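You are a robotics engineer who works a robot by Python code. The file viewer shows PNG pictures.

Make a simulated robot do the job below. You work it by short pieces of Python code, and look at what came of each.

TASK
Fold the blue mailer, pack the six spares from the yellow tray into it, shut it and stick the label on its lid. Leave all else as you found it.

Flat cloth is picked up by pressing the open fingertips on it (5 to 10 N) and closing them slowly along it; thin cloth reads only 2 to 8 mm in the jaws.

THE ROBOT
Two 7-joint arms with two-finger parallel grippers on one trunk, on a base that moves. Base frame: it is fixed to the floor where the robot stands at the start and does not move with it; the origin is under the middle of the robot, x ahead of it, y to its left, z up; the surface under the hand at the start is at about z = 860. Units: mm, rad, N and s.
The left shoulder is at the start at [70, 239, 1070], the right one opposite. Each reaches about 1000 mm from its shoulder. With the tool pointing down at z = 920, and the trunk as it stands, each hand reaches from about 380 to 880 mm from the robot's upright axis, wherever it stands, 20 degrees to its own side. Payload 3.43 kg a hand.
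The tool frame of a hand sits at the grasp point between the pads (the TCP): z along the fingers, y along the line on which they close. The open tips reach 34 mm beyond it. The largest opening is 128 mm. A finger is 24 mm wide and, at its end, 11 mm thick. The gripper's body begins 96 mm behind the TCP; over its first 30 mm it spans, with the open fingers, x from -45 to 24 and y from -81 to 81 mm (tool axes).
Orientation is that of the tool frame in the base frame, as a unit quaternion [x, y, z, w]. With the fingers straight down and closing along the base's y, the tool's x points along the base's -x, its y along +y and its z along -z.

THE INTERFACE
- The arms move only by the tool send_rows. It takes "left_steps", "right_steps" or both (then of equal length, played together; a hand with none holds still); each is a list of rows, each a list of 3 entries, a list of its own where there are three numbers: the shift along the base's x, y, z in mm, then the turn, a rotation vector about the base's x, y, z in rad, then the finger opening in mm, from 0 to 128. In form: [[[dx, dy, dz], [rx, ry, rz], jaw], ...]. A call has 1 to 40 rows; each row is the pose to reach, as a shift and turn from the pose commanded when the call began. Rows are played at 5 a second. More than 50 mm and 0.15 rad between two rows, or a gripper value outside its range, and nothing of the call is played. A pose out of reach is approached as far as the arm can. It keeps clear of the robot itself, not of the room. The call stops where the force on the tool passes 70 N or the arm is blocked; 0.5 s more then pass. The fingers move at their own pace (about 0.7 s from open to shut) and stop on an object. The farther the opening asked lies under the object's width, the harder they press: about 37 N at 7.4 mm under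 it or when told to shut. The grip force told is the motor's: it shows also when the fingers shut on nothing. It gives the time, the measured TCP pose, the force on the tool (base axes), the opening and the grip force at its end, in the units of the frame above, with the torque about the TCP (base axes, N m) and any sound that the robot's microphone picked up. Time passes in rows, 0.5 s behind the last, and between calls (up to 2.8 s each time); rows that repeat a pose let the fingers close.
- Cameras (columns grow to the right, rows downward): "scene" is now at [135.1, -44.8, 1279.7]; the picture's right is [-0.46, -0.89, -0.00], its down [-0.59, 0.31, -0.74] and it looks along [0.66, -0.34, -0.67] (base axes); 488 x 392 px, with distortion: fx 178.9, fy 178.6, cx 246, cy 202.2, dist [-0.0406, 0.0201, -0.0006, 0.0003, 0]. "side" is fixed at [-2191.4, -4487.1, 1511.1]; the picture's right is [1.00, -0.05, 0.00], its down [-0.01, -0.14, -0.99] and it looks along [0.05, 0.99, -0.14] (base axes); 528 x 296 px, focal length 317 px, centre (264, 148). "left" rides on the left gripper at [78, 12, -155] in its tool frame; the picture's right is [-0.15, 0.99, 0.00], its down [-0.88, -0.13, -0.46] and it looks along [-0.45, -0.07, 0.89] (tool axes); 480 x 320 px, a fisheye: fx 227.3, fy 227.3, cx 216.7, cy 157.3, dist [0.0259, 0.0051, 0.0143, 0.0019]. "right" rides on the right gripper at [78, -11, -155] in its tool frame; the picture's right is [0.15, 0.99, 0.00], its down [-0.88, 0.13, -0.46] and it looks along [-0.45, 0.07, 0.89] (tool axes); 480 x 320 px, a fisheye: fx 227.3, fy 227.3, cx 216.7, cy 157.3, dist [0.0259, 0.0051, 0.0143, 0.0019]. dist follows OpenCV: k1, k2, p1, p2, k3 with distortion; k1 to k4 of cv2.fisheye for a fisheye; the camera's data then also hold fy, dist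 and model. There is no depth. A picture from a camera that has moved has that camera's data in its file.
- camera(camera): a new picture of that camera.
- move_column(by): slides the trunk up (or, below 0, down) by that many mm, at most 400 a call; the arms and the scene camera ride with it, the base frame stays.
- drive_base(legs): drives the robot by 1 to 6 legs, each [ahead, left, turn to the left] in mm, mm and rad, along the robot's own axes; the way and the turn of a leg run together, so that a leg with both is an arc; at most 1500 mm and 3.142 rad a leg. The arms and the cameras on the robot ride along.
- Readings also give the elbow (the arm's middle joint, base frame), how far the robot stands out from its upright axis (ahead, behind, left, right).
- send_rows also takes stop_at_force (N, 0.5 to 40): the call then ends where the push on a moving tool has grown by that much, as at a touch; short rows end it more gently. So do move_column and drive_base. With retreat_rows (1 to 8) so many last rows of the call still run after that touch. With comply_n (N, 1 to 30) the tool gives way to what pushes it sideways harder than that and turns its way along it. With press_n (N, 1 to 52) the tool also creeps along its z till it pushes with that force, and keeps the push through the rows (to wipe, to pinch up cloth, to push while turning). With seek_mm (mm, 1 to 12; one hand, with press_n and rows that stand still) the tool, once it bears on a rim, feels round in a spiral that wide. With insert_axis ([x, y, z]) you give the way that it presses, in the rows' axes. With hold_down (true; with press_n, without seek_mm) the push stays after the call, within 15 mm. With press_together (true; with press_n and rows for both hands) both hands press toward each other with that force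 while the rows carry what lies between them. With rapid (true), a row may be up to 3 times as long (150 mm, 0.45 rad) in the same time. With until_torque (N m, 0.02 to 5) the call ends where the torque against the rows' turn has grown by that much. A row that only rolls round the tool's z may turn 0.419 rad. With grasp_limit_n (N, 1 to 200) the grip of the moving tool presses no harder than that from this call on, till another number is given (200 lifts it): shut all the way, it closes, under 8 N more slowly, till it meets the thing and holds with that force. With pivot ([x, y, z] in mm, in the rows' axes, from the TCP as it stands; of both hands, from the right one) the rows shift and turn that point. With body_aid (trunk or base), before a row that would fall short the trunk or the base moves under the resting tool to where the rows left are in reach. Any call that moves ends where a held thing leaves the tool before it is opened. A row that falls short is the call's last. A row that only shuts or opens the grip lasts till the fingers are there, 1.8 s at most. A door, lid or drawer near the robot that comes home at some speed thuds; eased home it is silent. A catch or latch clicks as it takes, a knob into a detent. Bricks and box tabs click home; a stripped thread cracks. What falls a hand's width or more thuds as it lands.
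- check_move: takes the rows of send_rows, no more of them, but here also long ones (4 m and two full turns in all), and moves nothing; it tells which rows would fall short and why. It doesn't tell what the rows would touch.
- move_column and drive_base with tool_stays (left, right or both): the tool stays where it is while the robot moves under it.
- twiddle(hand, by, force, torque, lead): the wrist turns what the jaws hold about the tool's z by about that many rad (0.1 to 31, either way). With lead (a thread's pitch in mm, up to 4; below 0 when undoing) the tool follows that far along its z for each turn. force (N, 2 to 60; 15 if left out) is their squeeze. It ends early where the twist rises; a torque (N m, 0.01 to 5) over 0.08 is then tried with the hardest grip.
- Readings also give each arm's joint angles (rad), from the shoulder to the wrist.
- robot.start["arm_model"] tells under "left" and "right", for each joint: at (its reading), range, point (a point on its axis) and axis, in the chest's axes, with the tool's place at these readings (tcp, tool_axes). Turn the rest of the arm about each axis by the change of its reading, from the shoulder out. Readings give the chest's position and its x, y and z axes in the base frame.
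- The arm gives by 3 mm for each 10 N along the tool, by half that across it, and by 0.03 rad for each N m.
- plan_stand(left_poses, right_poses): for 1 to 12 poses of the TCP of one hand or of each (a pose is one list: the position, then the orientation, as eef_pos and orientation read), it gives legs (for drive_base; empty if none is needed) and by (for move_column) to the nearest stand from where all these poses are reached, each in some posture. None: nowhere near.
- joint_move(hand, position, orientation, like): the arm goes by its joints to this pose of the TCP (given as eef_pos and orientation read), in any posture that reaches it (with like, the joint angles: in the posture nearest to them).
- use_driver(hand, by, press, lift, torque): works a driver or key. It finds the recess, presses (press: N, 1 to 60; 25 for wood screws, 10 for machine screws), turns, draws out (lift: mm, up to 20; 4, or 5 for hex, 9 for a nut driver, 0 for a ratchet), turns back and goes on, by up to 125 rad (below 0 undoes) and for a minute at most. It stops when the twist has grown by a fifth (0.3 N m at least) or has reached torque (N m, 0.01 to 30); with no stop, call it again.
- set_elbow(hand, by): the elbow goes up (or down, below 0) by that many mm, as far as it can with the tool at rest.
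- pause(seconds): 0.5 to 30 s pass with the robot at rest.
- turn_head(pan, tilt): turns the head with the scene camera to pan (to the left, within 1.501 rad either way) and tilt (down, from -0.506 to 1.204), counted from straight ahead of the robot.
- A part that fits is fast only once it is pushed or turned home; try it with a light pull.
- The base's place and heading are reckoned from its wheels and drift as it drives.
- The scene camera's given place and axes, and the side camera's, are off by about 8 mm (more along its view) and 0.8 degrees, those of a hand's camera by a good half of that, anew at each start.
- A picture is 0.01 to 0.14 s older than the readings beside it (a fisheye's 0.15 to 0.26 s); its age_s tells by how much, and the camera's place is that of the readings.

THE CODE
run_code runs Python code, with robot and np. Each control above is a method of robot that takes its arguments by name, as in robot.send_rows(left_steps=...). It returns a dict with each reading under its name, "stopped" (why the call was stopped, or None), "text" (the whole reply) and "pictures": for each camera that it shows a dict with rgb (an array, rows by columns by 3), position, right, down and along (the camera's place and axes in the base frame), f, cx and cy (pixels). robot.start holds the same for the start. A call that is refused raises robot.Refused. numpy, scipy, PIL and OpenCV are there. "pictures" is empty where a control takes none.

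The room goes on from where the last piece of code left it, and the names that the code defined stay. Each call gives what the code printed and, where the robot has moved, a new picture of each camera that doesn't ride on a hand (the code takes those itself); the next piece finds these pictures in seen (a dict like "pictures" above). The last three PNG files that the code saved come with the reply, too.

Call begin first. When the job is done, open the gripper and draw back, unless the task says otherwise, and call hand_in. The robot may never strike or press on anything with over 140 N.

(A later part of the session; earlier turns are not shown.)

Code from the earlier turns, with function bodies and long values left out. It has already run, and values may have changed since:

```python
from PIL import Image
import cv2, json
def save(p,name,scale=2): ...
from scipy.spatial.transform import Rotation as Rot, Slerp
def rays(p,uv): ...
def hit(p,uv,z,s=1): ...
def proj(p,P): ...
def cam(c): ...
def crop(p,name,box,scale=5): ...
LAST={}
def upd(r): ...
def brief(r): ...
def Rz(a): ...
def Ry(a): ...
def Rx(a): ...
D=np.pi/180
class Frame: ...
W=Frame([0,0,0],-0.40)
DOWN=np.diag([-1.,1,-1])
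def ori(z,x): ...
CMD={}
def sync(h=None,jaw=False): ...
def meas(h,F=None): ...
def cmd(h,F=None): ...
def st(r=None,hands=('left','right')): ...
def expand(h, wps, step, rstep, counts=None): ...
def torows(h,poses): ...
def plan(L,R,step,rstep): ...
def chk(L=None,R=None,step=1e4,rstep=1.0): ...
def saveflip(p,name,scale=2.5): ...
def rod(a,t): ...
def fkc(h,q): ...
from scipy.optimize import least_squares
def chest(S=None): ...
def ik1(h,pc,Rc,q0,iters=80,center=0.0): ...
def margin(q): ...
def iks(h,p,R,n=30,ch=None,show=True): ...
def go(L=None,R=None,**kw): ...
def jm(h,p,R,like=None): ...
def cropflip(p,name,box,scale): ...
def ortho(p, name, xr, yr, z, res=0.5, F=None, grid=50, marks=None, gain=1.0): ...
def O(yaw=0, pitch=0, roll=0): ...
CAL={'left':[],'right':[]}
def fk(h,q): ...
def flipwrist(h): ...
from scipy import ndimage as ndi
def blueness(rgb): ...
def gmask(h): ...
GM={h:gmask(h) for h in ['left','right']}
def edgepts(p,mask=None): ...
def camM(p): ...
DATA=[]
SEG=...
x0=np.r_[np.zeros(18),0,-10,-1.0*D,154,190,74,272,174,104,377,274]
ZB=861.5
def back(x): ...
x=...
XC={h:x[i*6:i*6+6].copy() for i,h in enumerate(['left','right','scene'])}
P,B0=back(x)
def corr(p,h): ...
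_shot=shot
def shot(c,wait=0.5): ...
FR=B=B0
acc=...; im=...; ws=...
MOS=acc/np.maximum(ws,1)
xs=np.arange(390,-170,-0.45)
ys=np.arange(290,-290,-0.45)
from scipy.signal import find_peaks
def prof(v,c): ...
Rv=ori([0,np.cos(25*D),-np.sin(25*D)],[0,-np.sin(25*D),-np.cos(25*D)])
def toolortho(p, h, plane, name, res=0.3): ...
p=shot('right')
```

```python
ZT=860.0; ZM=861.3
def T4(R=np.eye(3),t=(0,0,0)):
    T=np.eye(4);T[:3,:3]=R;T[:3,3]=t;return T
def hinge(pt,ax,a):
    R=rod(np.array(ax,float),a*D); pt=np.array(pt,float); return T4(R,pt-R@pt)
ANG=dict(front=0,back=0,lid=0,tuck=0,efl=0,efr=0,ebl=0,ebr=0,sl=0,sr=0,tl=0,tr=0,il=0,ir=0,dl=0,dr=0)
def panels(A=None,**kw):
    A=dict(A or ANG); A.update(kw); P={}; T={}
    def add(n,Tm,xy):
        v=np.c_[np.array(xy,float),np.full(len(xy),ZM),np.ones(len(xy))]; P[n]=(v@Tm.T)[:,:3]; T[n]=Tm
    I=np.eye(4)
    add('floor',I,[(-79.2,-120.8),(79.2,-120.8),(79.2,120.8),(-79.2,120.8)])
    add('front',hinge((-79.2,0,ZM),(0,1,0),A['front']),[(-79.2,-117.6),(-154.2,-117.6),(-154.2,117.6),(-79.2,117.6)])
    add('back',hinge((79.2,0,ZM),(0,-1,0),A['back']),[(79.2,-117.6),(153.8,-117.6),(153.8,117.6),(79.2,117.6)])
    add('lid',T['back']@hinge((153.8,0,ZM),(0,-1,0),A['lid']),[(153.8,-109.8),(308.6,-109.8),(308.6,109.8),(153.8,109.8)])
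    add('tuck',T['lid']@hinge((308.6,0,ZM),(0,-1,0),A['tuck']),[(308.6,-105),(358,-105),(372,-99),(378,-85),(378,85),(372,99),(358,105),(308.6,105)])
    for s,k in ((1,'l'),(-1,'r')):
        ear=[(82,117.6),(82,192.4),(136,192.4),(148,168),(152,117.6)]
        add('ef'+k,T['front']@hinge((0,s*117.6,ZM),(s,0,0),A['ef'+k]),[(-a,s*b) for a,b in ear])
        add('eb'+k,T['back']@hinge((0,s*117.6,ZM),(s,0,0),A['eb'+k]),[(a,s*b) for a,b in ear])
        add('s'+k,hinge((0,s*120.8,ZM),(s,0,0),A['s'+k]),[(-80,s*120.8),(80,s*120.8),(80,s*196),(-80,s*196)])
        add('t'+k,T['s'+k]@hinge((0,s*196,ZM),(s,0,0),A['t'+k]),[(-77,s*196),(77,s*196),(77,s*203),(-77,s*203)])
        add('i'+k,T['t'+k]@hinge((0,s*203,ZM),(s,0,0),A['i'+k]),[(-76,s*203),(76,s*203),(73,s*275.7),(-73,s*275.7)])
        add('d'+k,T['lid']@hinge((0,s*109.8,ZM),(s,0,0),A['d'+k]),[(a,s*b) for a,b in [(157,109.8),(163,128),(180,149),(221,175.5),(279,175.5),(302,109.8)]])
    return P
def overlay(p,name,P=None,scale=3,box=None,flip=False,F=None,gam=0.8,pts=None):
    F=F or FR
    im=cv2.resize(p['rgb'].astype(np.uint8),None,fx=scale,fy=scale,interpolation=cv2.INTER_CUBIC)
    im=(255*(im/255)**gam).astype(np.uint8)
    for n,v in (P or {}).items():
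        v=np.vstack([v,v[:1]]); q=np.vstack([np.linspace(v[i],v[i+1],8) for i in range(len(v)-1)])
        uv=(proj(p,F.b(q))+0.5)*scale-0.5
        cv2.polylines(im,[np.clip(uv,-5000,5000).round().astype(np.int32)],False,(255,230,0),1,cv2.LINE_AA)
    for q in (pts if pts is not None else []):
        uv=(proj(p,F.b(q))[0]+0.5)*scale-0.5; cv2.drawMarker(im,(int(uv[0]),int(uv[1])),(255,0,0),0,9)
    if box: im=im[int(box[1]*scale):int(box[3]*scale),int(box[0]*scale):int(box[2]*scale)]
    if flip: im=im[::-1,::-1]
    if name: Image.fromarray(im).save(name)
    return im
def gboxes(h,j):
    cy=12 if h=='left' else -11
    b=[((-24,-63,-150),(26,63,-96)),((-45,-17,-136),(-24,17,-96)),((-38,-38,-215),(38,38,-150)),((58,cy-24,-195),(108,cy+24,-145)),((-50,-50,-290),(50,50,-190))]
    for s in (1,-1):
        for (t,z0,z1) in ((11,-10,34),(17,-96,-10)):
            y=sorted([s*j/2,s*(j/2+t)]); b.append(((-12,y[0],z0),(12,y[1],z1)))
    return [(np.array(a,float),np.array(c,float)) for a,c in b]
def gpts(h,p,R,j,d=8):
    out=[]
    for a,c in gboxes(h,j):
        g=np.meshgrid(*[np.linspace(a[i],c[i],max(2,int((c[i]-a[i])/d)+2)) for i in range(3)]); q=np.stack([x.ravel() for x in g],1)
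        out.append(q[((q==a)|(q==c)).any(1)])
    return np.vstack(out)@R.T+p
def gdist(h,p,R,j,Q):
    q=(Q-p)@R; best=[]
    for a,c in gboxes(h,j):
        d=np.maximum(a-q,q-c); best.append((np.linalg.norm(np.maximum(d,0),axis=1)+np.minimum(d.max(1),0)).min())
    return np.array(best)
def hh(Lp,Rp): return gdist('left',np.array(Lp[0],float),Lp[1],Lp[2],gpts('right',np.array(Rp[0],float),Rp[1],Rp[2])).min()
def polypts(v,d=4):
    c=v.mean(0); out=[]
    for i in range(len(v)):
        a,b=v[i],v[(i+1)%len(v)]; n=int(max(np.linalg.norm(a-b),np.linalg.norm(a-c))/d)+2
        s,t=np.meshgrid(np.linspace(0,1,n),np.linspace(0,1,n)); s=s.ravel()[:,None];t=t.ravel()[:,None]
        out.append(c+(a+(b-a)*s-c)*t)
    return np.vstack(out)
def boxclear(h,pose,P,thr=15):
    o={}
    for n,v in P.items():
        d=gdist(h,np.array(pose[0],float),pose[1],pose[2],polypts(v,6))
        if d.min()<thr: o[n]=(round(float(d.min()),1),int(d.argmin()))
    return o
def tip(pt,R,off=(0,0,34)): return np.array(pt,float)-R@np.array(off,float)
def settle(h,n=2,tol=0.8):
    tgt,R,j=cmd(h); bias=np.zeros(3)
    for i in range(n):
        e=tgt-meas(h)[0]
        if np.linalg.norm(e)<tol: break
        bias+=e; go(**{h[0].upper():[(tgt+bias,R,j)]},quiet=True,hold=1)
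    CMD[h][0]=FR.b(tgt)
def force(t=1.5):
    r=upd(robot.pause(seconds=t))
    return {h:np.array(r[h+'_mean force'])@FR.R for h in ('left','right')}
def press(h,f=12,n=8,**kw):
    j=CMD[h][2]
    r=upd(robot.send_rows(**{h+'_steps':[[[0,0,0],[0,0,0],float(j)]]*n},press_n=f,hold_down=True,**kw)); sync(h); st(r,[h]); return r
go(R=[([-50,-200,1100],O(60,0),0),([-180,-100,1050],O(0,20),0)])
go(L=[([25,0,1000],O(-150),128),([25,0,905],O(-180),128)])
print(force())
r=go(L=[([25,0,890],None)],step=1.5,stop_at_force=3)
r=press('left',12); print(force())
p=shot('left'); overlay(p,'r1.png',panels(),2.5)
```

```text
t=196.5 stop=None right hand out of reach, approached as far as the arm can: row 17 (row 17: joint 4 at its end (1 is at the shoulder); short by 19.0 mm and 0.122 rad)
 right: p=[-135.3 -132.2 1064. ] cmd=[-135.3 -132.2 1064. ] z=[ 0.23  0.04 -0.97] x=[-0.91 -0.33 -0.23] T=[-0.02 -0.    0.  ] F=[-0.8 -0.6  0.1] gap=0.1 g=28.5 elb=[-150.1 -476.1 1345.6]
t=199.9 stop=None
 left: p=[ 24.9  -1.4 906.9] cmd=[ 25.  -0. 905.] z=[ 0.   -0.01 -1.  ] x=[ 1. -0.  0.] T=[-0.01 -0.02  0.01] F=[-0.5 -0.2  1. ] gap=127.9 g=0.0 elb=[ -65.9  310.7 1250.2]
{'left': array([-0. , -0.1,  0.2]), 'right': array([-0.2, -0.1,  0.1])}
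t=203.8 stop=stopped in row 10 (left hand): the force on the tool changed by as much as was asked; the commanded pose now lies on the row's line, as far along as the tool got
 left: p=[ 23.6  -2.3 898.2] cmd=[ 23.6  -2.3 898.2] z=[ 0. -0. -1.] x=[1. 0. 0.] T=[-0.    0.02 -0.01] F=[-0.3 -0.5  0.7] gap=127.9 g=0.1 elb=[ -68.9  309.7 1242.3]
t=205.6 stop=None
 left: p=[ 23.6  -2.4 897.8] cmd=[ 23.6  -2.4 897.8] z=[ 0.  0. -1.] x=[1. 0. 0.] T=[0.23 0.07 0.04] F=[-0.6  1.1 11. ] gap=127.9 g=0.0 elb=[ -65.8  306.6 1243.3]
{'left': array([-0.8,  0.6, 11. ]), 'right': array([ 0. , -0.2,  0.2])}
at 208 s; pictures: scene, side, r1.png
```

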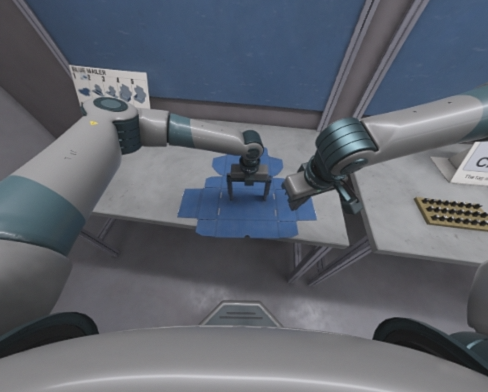

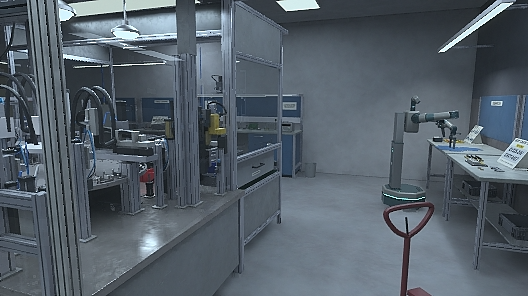

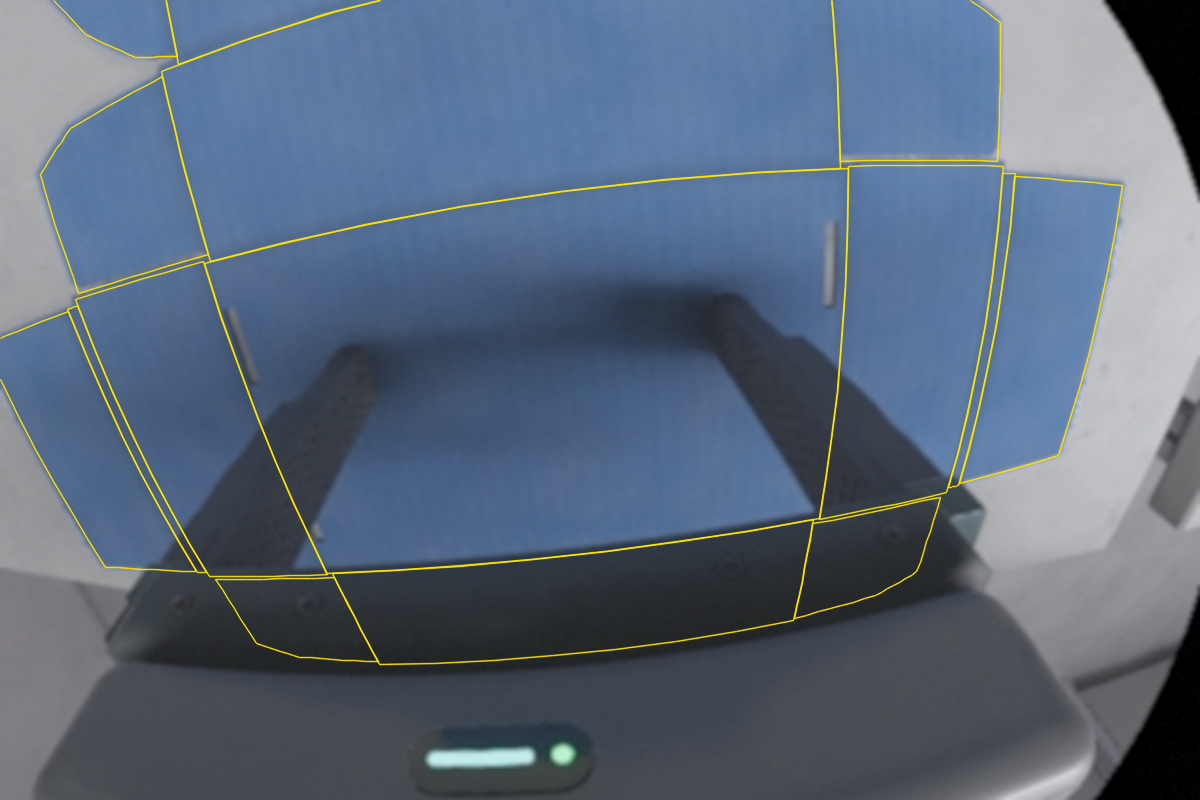

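```python
ZM=861.8
go(L=[([25,0,1000],None)],quiet=True)
go(L=[([60,60,1050],None)],R=[([-100,-250,1080],O(0,10))],quiet=True)
r=upd(robot.drive_base(legs=[[-130,-10,0]])); sync(); st()
go(L=[([40,20,1020],O(-180,10))],quiet=True)
def fitflat(pics,names,F0,tols=(8,4,2.5),A=None):
    # fit the box frame to outline edges of flat panels
    Pm=panels(A); segs=[]
    OUT={'front':[(1,2)],'efl':[(1,2),(2,3),(3,4)],'efr':[(1,2),(2,3),(3,4)],'ebl':[(1,2),(2,3),(3,4)],'ebr':[(1,2),(2,3),(3,4)],'il':[(1,2),(2,3),(3,0)],'ir':[(1,2),(2,3),(3,0)],'tuck':[(0,1),(3,4),(6,7)],'dl':[(3,4),(4,5)],'dr':[(3,4),(4,5)]}
    for n in names:
        for i,j in OUT[n]: segs.append((Pm[n][i,:2],Pm[n][j,:2]))
    Q=np.vstack([hit(p,edgepts(p,GM.get(p['name'])),861.5) for p in pics])
    x=np.zeros(3)
    for tol in tols:
        def fr(x): return Frame(F0.b([x[0],x[1],0]),F0.yaw+x[2]*D)
        q=fr(x).l(Q)[:,:2]; S=[]
        for a,b in segs:
            u=(b-a)/np.linalg.norm(b-a); n=np.array([-u[1],u[0]]); t=(q-a)@u
            S.append((np.nonzero((t>3)&(t<np.linalg.norm(b-a)-3)&(np.abs((q-a)@n)<tol))[0],a,n))
        def res(x):
            q=fr(x).l(Q)[:,:2]; return np.concatenate([(q[s]-a)@n for s,a,n in S])
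        r=least_squares(res,x,loss='soft_l1'); x=r.x
    with np.printoptions(precision=2): print('shift',x,len(r.fun),np.std(r.fun))
    return fr(x)
p=shot('left'); ps=shot('scene')
ALLF=['front','efl','efr','ebl','ebr','il','ir','tuck','dl','dr']
fitflat([ps],ALLF,B)
FR=B=fitflat([p],ALLF,B)
print(B.l(chest()[0]))
Rs=O(0,55)
def scoop(phi,r=60,y=0,R=Rs,off=(-12,0,34)):
    return tip([-79.2-r*np.cos(phi*D)-1.5*np.sin(phi*D),y,ZM+r*np.sin(phi*D)-1.5*np.cos(phi*D)],R,off)
print(Rs@np.array([-12,0,0]))
chk(R=[([-230,-60,960],Rs),(scoop(-10,80),Rs),(scoop(0,64),Rs),(scoop(60),Rs),(scoop(120),Rs)])
print(hh(([30,0,898],O(-180),128),(scoop(120),Rs,60)))
```

```text
t=212.5 stop=None
 left: p=[ -67.1   49.6 1043.5] cmd=[ -67.1   49.6 1043.5] z=[ 0.   -0.01 -1.  ] x=[1. 0. 0.] T=[ 0.   -0.02 -0.01] F=[-1.2 -0.4  0.7] gap=127.9 g=0.0 elb=[-212.   359.  1321.8]
 right: p=[-230.  -261.6 1080.8] cmd=[-230.  -261.6 1080.8] z=[ 0.17  0.   -0.98] x=[-0.98 -0.01 -0.17] T=[0.04 0.01 0.03] F=[-0.7 -0.7  0.9] gap=0.1 g=28.7 elb=[-384.7 -581.2 1329.9]
shift [-0.99 -1.41 -0.06] 329 0.834499255879079
shift [-1.05 -2.01 -0.16] 477 0.577147663789294
[-686.5    7.4 1259.1]
[6.9 0.  9.8]
right hand would fall short: row 1, 2, 3 (row 1: joint 4 at its end (1 is at the shoulder); short by 182.0 mm and 0.611 rad; another posture of the arm reaches the last pose; with body_aid the robot looks for a place from which the rows are in reach)
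72.25730566110907
at 215 s; pictures: scene, side
```

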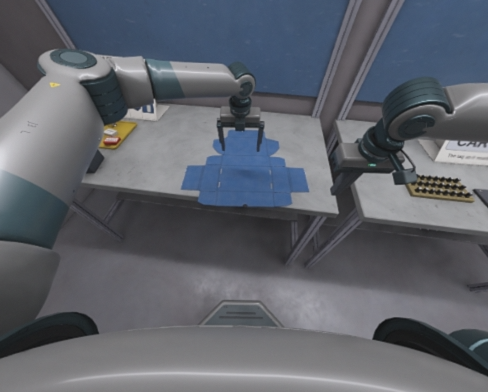

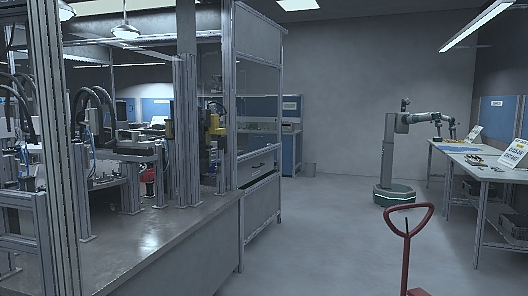

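```python
r=upd(robot.move_column(by=60)); sync()
Rs=O(0,48)
for p in ([-200,-100,930],scoop(-10,80,-20,Rs),scoop(120,60,-20,Rs)):
    print(p); iks('right',p,Rs,n=6)
print(LAST['right_joint angles'])
chk(R=[([-200,-200,930],Rs),(scoop(-10,80,-20,Rs),Rs),(scoop(0,64,-20,Rs),Rs),(scoop(60,60,-20,Rs),Rs),(scoop(120,60,-20,Rs),Rs)])
```

```text
[-200, -100, 930]
right [ 0.7   0.57 -1.43  2.37 -0.07 -1.78  1.44] m=0.15 elb [-373. -434. 1031.] wr [-375. -100. 1088.]
[-191.   -20.   860.3]
right [ 0.53  0.36 -1.37  2.1  -0.23 -1.68  1.35] m=0.33 elb [-406. -352.  966.] wr [-366.  -20. 1018.]
[-83.8 -20.  928.3]
right [ 0.97  0.38 -1.53  1.99  0.15 -1.62  1.54] m=0.39 elb [-282. -358. 1086.] wr [-259.  -20. 1086.]
right [ 1.34  0.31 -1.99  1.99 -2.8   1.51 -1.17] m=0.06 elb [-217. -332. 1209.] wr [-259.  -20. 1086.]
[1.876, 1.028, -1.74, 2.389, 1.569, -1.48, 1.351]
right hand would fall short: row 1, 2 (row 1: joint 4 at its end (1 is at the shoulder); short by 143.0 mm and 0.436 rad; another posture of the arm reaches the last pose; with body_aid the robot looks for a place from which the rows are in reach)
at 216 s; pictures: scene, side
```

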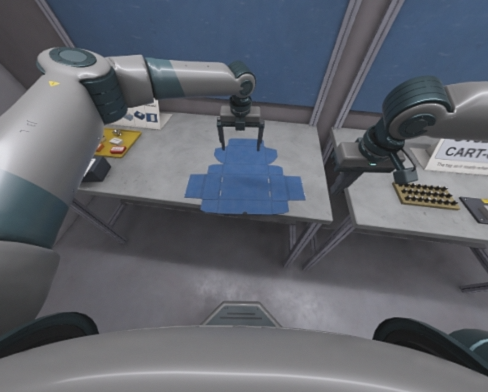

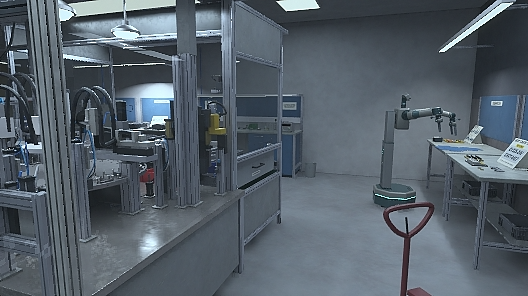

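```python
def holdat(h,xy,R,j,f=12,z0=904,off=(0,0,34)):
    k=h[0].upper()
    go(**{k:[(tip([xy[0],xy[1],z0-34],R,off),R,j)]},quiet=True); settle(h,1,1.5)
    r=go(**{k:[(tip([xy[0],xy[1],858],R,off),R,j)]},step=1.5,stop_at_force=3,quiet=True)
    return press(h,f)
go(L=[([25,0,950],O(-180),128)],quiet=True)
holdat('left',(25,0),O(-180),128,z0=906)
path=[([-150,-180,990],O(0,15),50),([-170,-60,930],O(0,40)),(scoop(-10,95,0,Rs),Rs)]
r=chk(R=path+[(scoop(0,64,0,Rs),Rs),(scoop(60,60,0,Rs),Rs),(scoop(120,60,0,Rs),Rs)])
if 'every row' in r['text']:
    go(R=path); settle('right'); print(force())
    p=shot('right'); overlay(p,'r1.png',panels(),2.5,flip=True)
```

```text
t=222.9 stop=None
 left: p=[ 25.1   1.6 897.2] cmd=[ 25.1   1.6 897.2] z=[ 0. -0. -1.] x=[1. 0. 0.] T=[0.14 0.08 0.07] F=[-1.   1.1 11.1] gap=127.8 g=0.1 elb=[-200.1  236.2 1235.9]
every row is in reach
t=226.8 stop=None
 right: p=[-205.7    3.   858. ] cmd=[-205.8   -0.   857.7] z=[ 0.74 -0.01 -0.67] x=[-0.67  0.   -0.74] T=[ 0.04 -0.01  0.01] F=[-0.  -0.3  0.9] gap=49.9 g=0.1 elb=[-246.  -288.6 1123. ]
{'left': array([-0.4, -0.9, 12. ]), 'right': array([ 0.1, -0. ,  0.2])}
at 230 s; pictures: scene, side, r1.png
```

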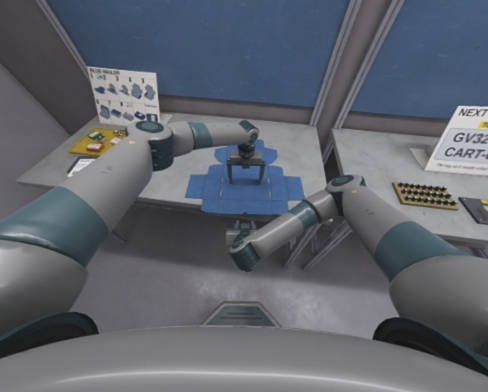

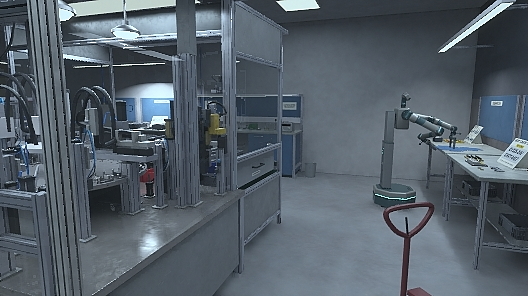

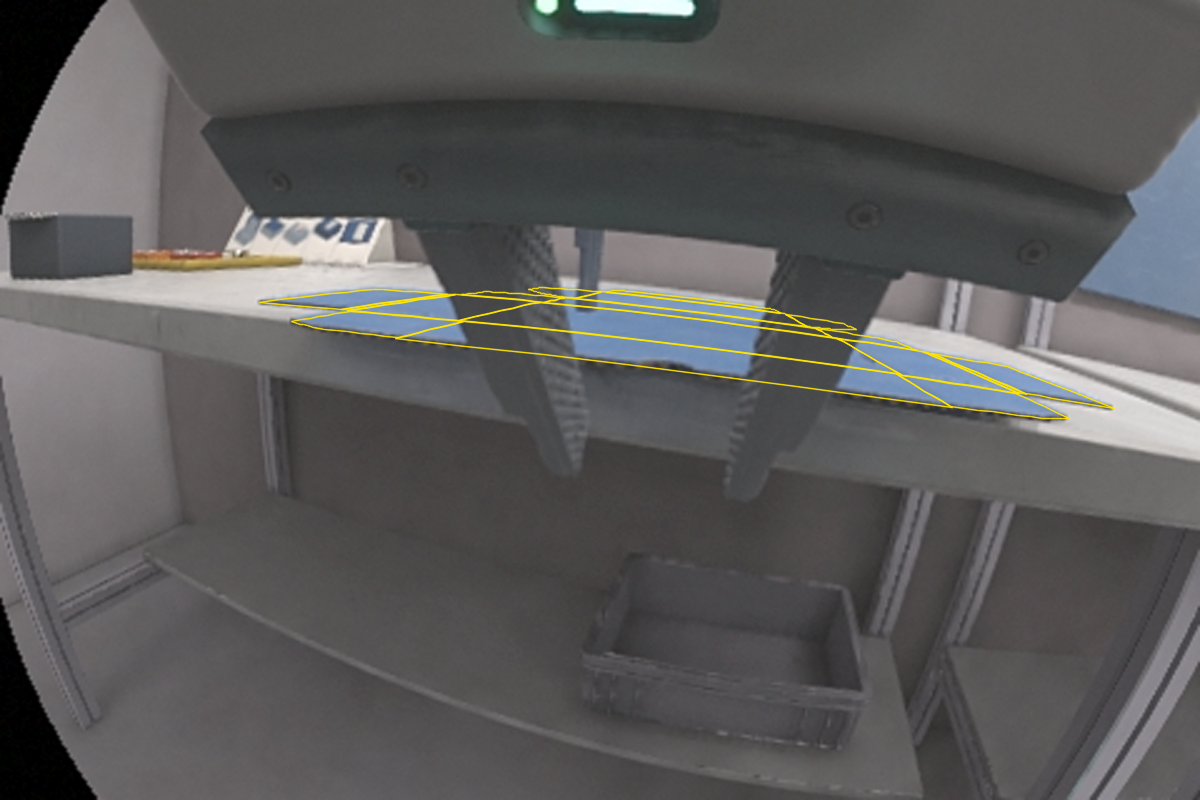

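```python
go(R=[(scoop(-16,66,0,Rs),Rs)],step=10,quiet=True)
f0=force(2)['right']; print(f0)
prev=-16
for phi in (10,30,60,90):
    go(R=[(scoop(a,63,0,Rs),Rs) for a in np.linspace(prev,phi,6)[1:]],step=10,quiet=True); prev=phi
    f=force(2)
    with np.printoptions(precision=2): print(phi,f['right']-f0,f['left'],meas('right')[0]-cmd('right')[0])
p=shot('left',0); overlay(p,'r1.png',panels(front=90),2.5)
go(R=[(scoop(a,63,0,Rs),Rs) for a in (80,70,60,50,40,30)],step=10,quiet=True)
print(force(2))
p=shot('scene',0); overlay(p,'r2.png',panels(front=60),6,box=(170,130,330,230))
p=shot('left',0); overlay(p,'r3.png',panels(front=60),2.5)
```

```text
[-0.1  0.1 -0.2]
10 [-1.67  0.8  -2.15] [-0.29 -1.28 11.94] [-1.2  -1.51 -0.5 ]
30 [-2.7   0.55 -2.95] [-0.01 -1.   12.01] [-2.1  -2.31 -0.83]
60 [-3.33 -0.23 -2.1 ] [ 0.51 -0.75 11.08] [-1.47 -2.73 -1.24]
90 [-2.96  0.12 -0.56] [ 0.55 -0.73 11.02] [-1.61 -1.81  0.37]
{'left': array([-0.8, -1.1, 12.2]), 'right': array([-0.1, -0.1,  0. ])}
at 252 s; pictures: scene, side, r1.png, r2.png, r3.png
```

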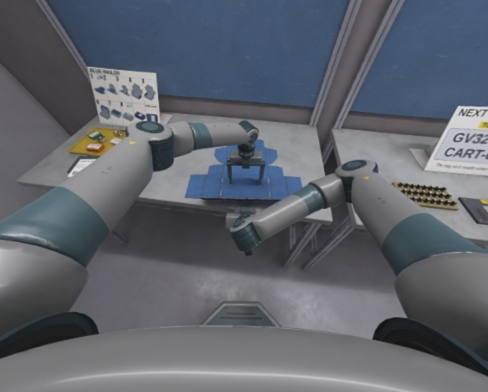

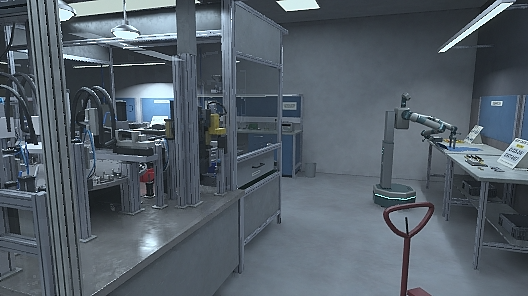

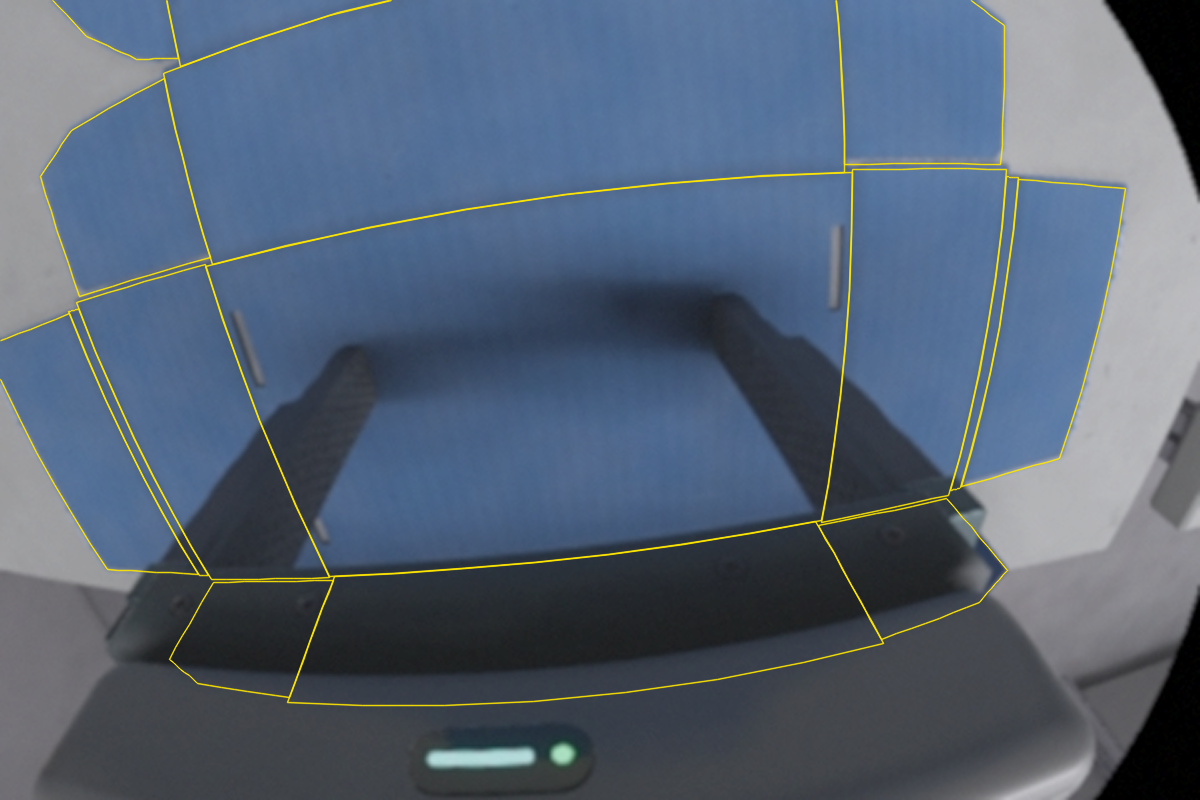

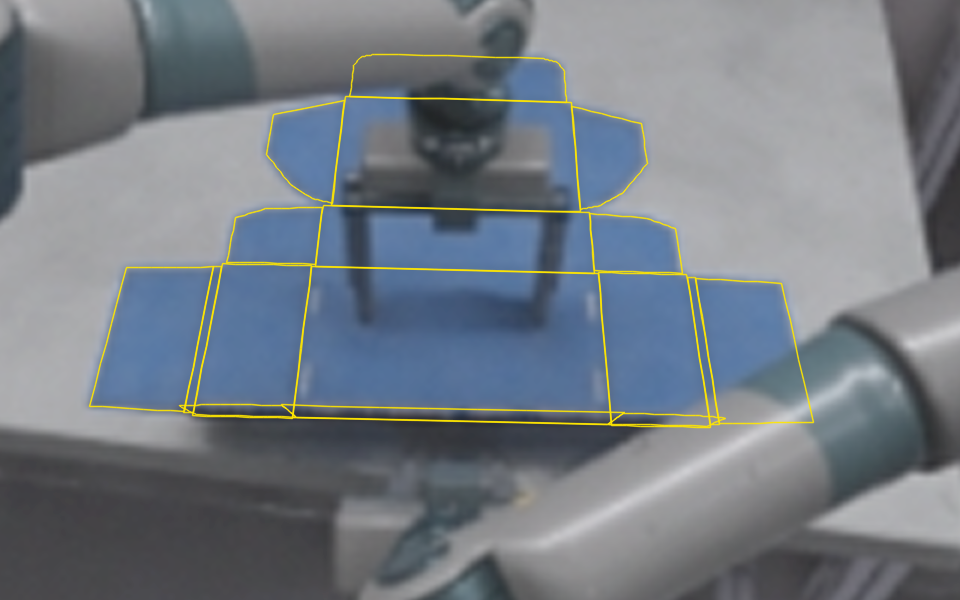

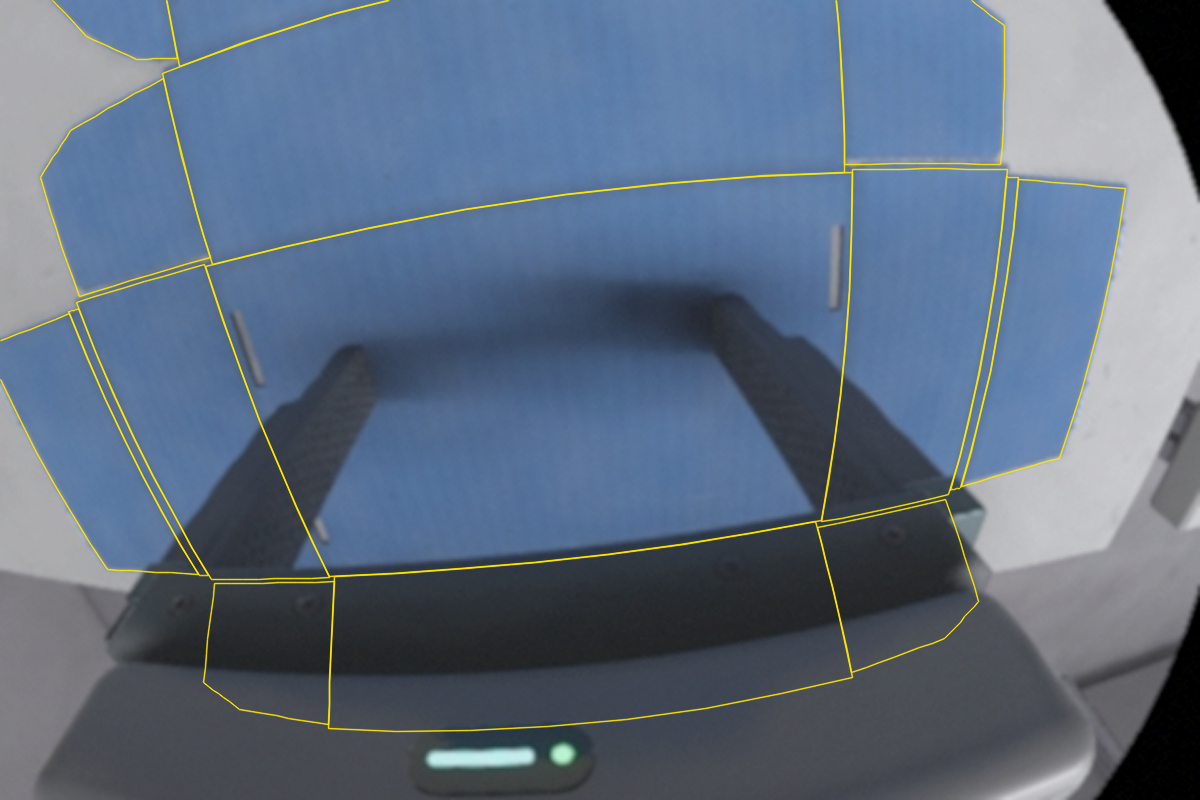

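```python
def edgescore(p,P,segs,F=None):
    F=F or FR
    g=cv2.GaussianBlur(p['rgb'].astype(np.float32),(0,0),0.8)
    tot=[]
    for n,i,j in segs:
        q=np.linspace(P[n][i],P[n][j],24)[1:-1]; uv=proj(p,F.b(q)); t=np.gradient(uv,axis=0); t/=np.linalg.norm(t,axis=1,keepdims=True)+1e-9
        nn=np.c_[-t[:,1],t[:,0]]
        def S(u): return np.stack([ndi.map_coordinates(g[...,c],[u[:,1],u[:,0]],order=1,mode='nearest') for c in range(3)],1)
        ok=(uv[:,0]>1)&(uv[:,0]<g.shape[1]-2)&(uv[:,1]>1)&(uv[:,1]<g.shape[0]-2)
        if p['name'] in GM:
            ok[ok]&=~GM[p['name']][uv[ok,1].astype(int),uv[ok,0].astype(int)]
        d=S(uv+nn)-S(uv-nn); tot.append(np.minimum(np.linalg.norm(d,axis=1),40)*ok)
    return np.concatenate(tot).mean()
def estang(pics,key,segs,rng,**kw):
    s=np.array([sum(edgescore(p,panels(**{**kw,key:a}),segs) for p in pics) for a in rng])
    i,_=find_peaks(np.r_[0,s,0]); i=i-1; i=i[np.argsort(-s[i])][:3]
    print(key,[(float(rng[k]),round(float(s[k]),1)) for k in i]); return float(rng[i[0]])
FS=[('front',1,2),('efl',1,2),('efl',2,3),('efl',3,4),('efr',1,2),('efr',2,3),('efr',3,4)]
go(R=[([-190,0,910],Rs,128)],quiet=True)
p=shot('right'); a=estang([p],'front',FS,np.arange(20,130,1.)); overlay(p,'r1.png',panels(front=a),2.5,flip=True)
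go(R=[(None,None,50),(scoop(40,63,0,Rs),Rs)],quiet=True)
go(R=[(scoop(a,63,0,Rs),Rs) for a in np.arange(50,131,10)],step=12,quiet=True); print(force(1.5))
go(R=[(scoop(a,63,0,Rs),Rs) for a in np.arange(120,59,-10)]+[([-190,0,925],Rs,128)],step=12,quiet=True)
p=shot('right'); a=estang([p],'front',FS,np.arange(20,130,1.)); overlay(p,'r2.png',panels(front=a),2.5,flip=True)
upd(robot.pause(seconds=15))
p=shot('right'); a=estang([p],'front',FS,np.arange(20,130,1.))
```

```text
front [(56.0, 25.7), (20.0, 25.3), (60.0, 21.4)]
{'left': array([ 0.4, -1.4, 11.6]), 'right': array([-2.3,  1.5,  4. ])}
front [(20.0, 38.6), (84.0, 18.8), (36.0, 17.1)]
front [(20.0, 38.7), (23.0, 29.1), (85.0, 18.7)]
at 277 s; pictures: scene, side, r1.png, r2.png
```

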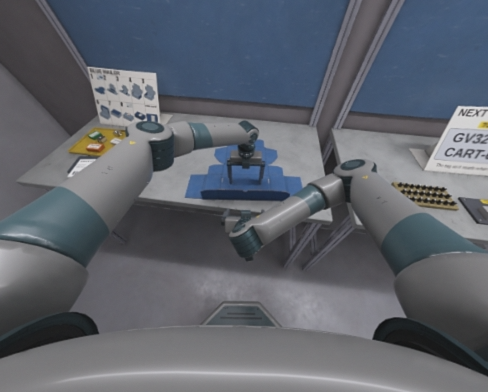

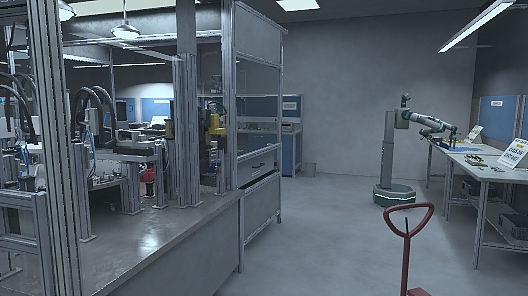

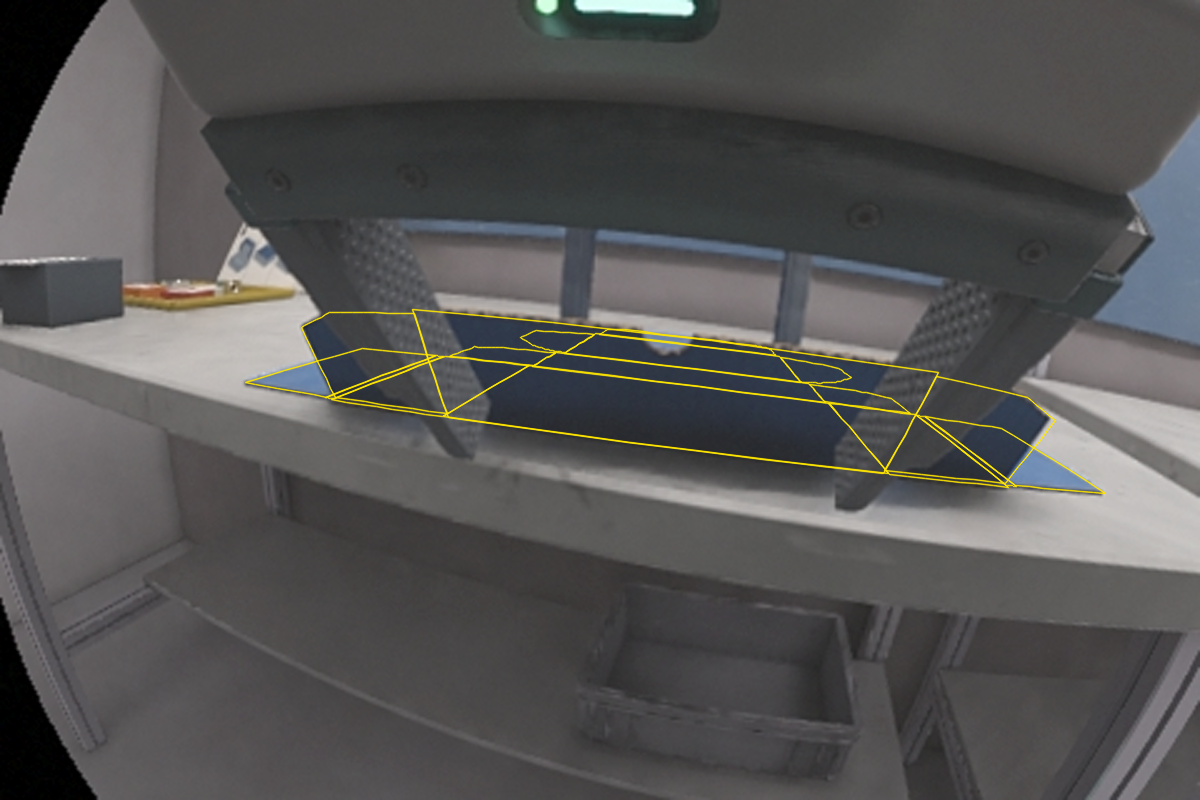

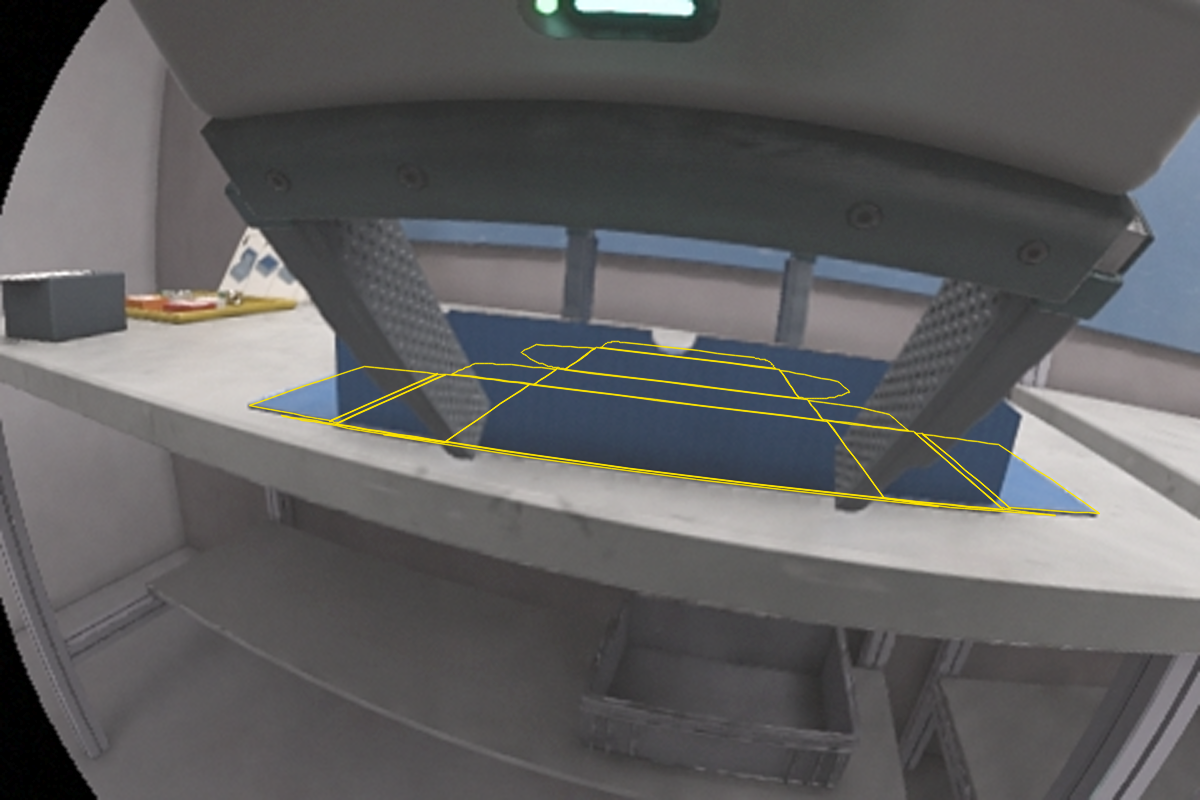

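```python
go(R=[(None,None,50),(scoop(70,63,0,Rs),Rs)],quiet=True)
go(R=[(scoop(a,63,0,Rs),Rs) for a in (80,90,100,110,120,128,135)],step=12,quiet=True,hold=2); st(hands=['right'])
go(R=[(scoop(a,63,0,Rs),Rs) for a in np.arange(125,64,-10)]+[([-190,0,925],Rs,128)],step=12,quiet=True)
p=shot('right'); a=estang([p],'front',FS,np.arange(70,110,0.5)); overlay(p,'r1.png',panels(front=a),2.5,flip=True)
ANG['front']=a
go(L=[([25,0,1000],None)],R=[([-150,-60,1000],O(0,25))],quiet=True)
go(L=[([40,100,1060],None)],R=[([-40,-300,1050],O(45,0))],quiet=True)
go(L=[([-40,100,1060],None)],R=[([-60,-300,1050],O(90,0))],quiet=True)
r=upd(robot.drive_base(legs=[[180,0,0]])); r=upd(robot.move_column(by=-40)); sync(); st()
go(L=[([60,20,1020],O(-180,10))],R=[([200,-230,1000],O(90,0))],quiet=True)
p=shot('left'); pr=shot('right',0)
NF=['ebl','ebr','il','ir','tuck','dl','dr']
fitflat([p],NF,B);fitflat([pr],NF,B)
FR=B=fitflat([p,pr],NF,B)
print(B.l(chest()[0]))
overlay(p,'r2.png',panels(),2.5)
```

```text
t=281.0 stop=None
 right: p=[-71.9  -2.2 921.5] cmd=[-69.    0.  921.2] z=[ 0.75  0.   -0.66] x=[-0.66  0.   -0.75] T=[ 0.01 -0.11  0.01] F=[-1.8  0.3  3.5] gap=50.2 g=0.0 elb=[-218.9 -312.9 1201.3]
front [(92.0, 18.6), (95.0, 17.1), (98.5, 15.6)]
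t=293.7 stop=None
 left: p=[ 138.8   98.3 1013.8] cmd=[ 138.8   98.3 1013.8] z=[-0. -0. -1.] x=[ 1.  0. -0.] T=[ 0.01 -0.01 -0.04] F=[ 0.2 -0.5 -0.5] gap=127.9 g=0.0 elb=[ -34.7  388.2 1304.2]
 right: p=[ 116.6 -302.8 1010.7] cmd=[ 116.6 -302.8 1010.7] z=[ 0.    0.01 -1.  ] x=[-0.01 -1.   -0.01] T=[0.02 0.01 0.03] F=[-0.   1.2  0.4] gap=128.0 g=0.1 elb=[-137.9 -530.5 1296.9]
shift [ 3.11 -1.03 -0.  ] 449 0.6419028834550652
shift [ 3.08  1.2  -0.06] 383 0.44392873910007385
shift [ 2.93 -0.14 -0.02] 817 0.8778551689686585
[-508.7    7.7 1290.8]
at 296 s; pictures: scene, side, r1.png, r2.png
```

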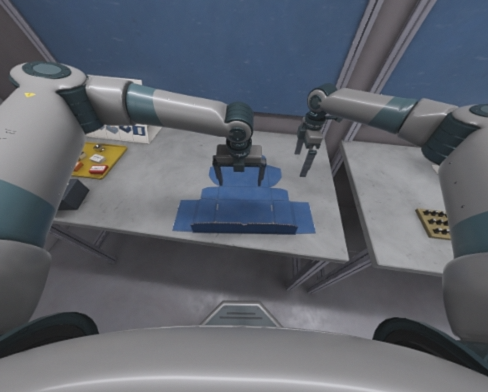

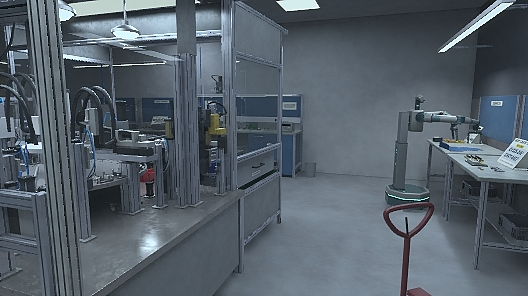

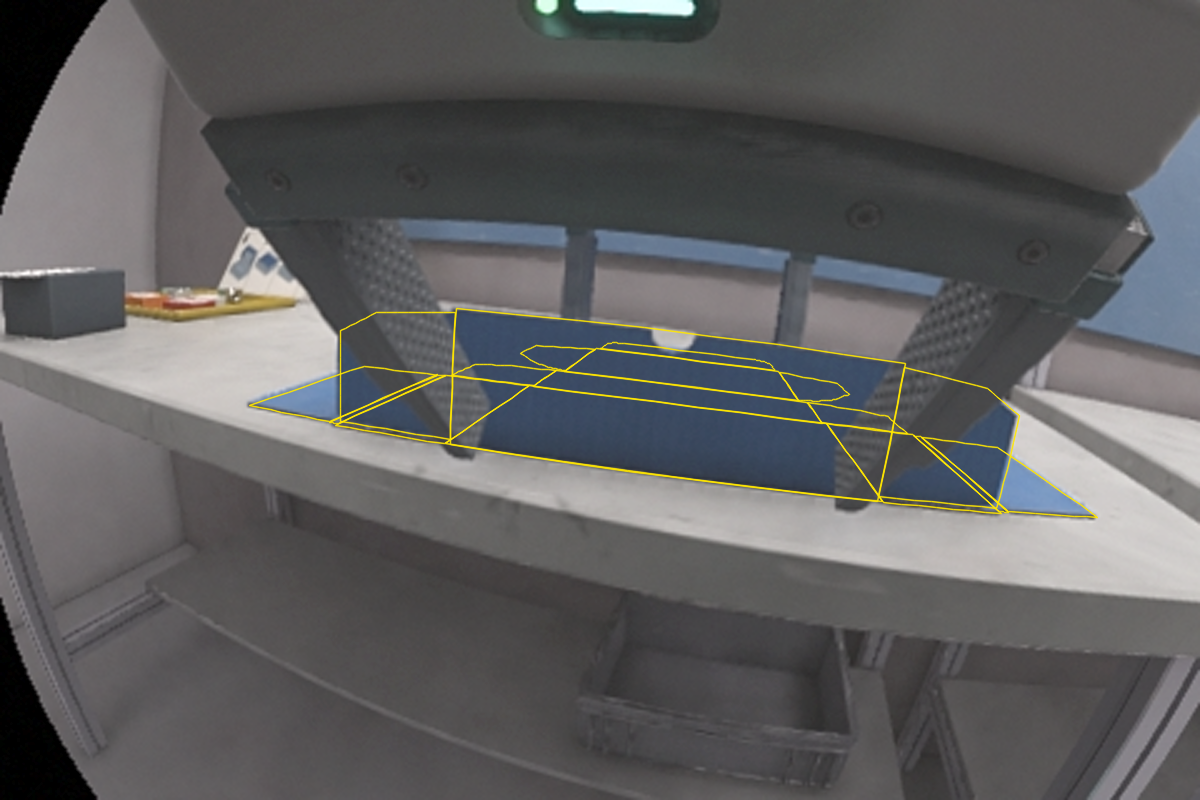

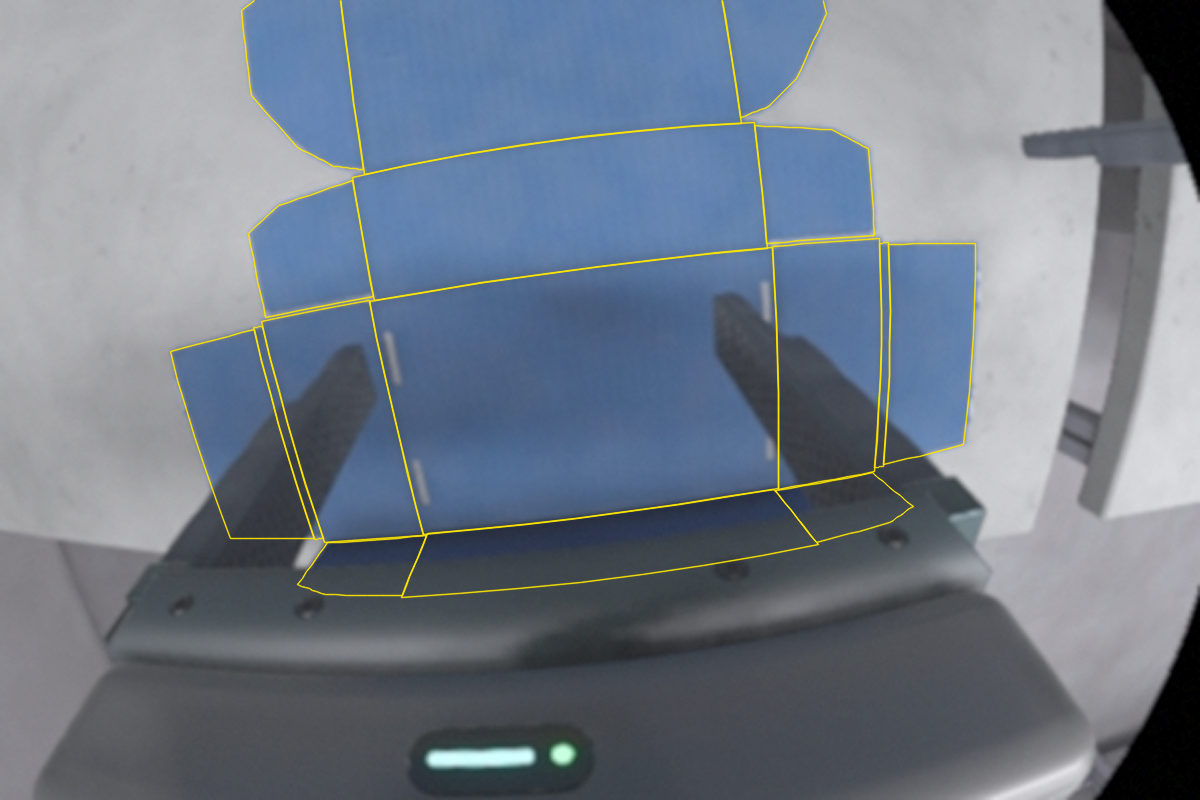

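```python
ANG['front']=90
go(L=[([0,60,1060],O(-90,0))],R=[([200,-260,1020],O(0,0),0)],quiet=True)
go(L=[([-20,0,1000],O(0,20))],R=[([250,-200,960],O(-90,0),0)],quiet=True)
holdat('left',(-5,0),O(0,20),128,f=22,z0=908,off=(12,0,34))
CR=(12,0,34)
R0=O(-90); R1=O(-90,0,65)
print(R0@np.array(CR))
chk(R=[(tip([250,-182,861],R0,CR),R0),(tip([250,-165,910],R0,CR),R0),(tip([250,-165,910],R1,CR),R1),(tip([230,-90,895],R1,CR),R1),(tip([170,-80,950],R1,CR),R1),(tip([60,-80,970],R1,CR),R1)])
print(LAST['right_joint angles'])
```

```text
t=308.3 stop=None
 left: p=[ -5.1  -0.8 898.8] cmd=[ -5.1  -0.8 898.8] z=[ 0.34 -0.   -0.94] x=[-0.94  0.   -0.34] T=[ 0.05  0.26 -0.02] F=[-6.7  2.4 21.4] gap=127.6 g=0.1 elb=[ -36.3  328.1 1192.6]
[ -0.  12. -34.]
every row is in reach
[1.518, 0.396, -1.768, 1.026, 1.646, -1.36, 2.196]
at 308 s; pictures: scene, side
```

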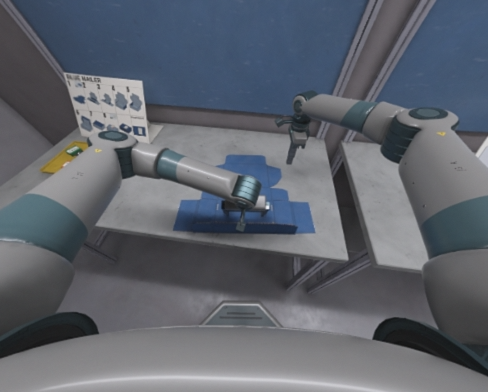

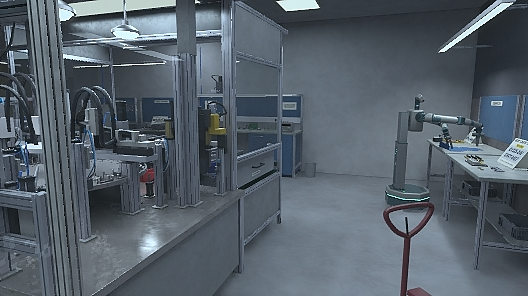

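```python
def corner(h,off): 
    p,R=meas(h); return p+R@np.array(off,float)
R0=O(-90,0,-2)
go(R=[(tip([250,-182,870],R0,CR),R0)],quiet=True); settle('right')
go(R=[(tip([250,-182,856],R0,CR),R0)],step=1,stop_at_force=2.5); print(corner('right',CR))
c=corner('right',CR); zc=c[2]+0.4
go(R=[(tip([250,-170,zc],R0,CR),R0)],step=0.8,stop_at_force=3); c=corner('right',CR); print(c,force(1))
p=shot('right',0); overlay(p,'r1.png',panels(),2.5)
```

```text
t=313.9 stop=stopped in row 14 (right hand): the force on the tool changed by as much as was asked; the commanded pose now lies on the row's line, as far along as the tool got
 right: p=[ 250.1 -193.3  894. ] cmd=[ 250.1 -193.3  894. ] z=[-0.01 -0.03 -1.  ] x=[-0.    1.   -0.03] T=[-0.02 -0.01 -0.02] F=[-0.9 -0.8  1.5] gap=0.1 g=29.0 elb=[ -34.7 -341.3 1224.2]
[ 249.9 -182.3  859.6]
t=317.8 stop=stopped in row 16 (right hand): the force on the tool changed by as much as was asked; the commanded pose now lies on the row's line, as far along as the tool got
 right: p=[ 249.2 -184.6  894.6] cmd=[ 249.2 -184.6  894.6] z=[ 0.   -0.04 -1.  ] x=[ 0.    1.   -0.04] T=[-0.   -0.03 -0.02] F=[ 0.8 -0.8 -1.3] gap=0.1 g=28.8 elb=[ -35.9 -338.1 1227.6]
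[ 249.3 -173.8  860.2] {'left': array([-6.2,  2. , 21.9]), 'right': array([-0. , -0.6,  0.4])}
at 319 s; pictures: scene, side, r1.png
```

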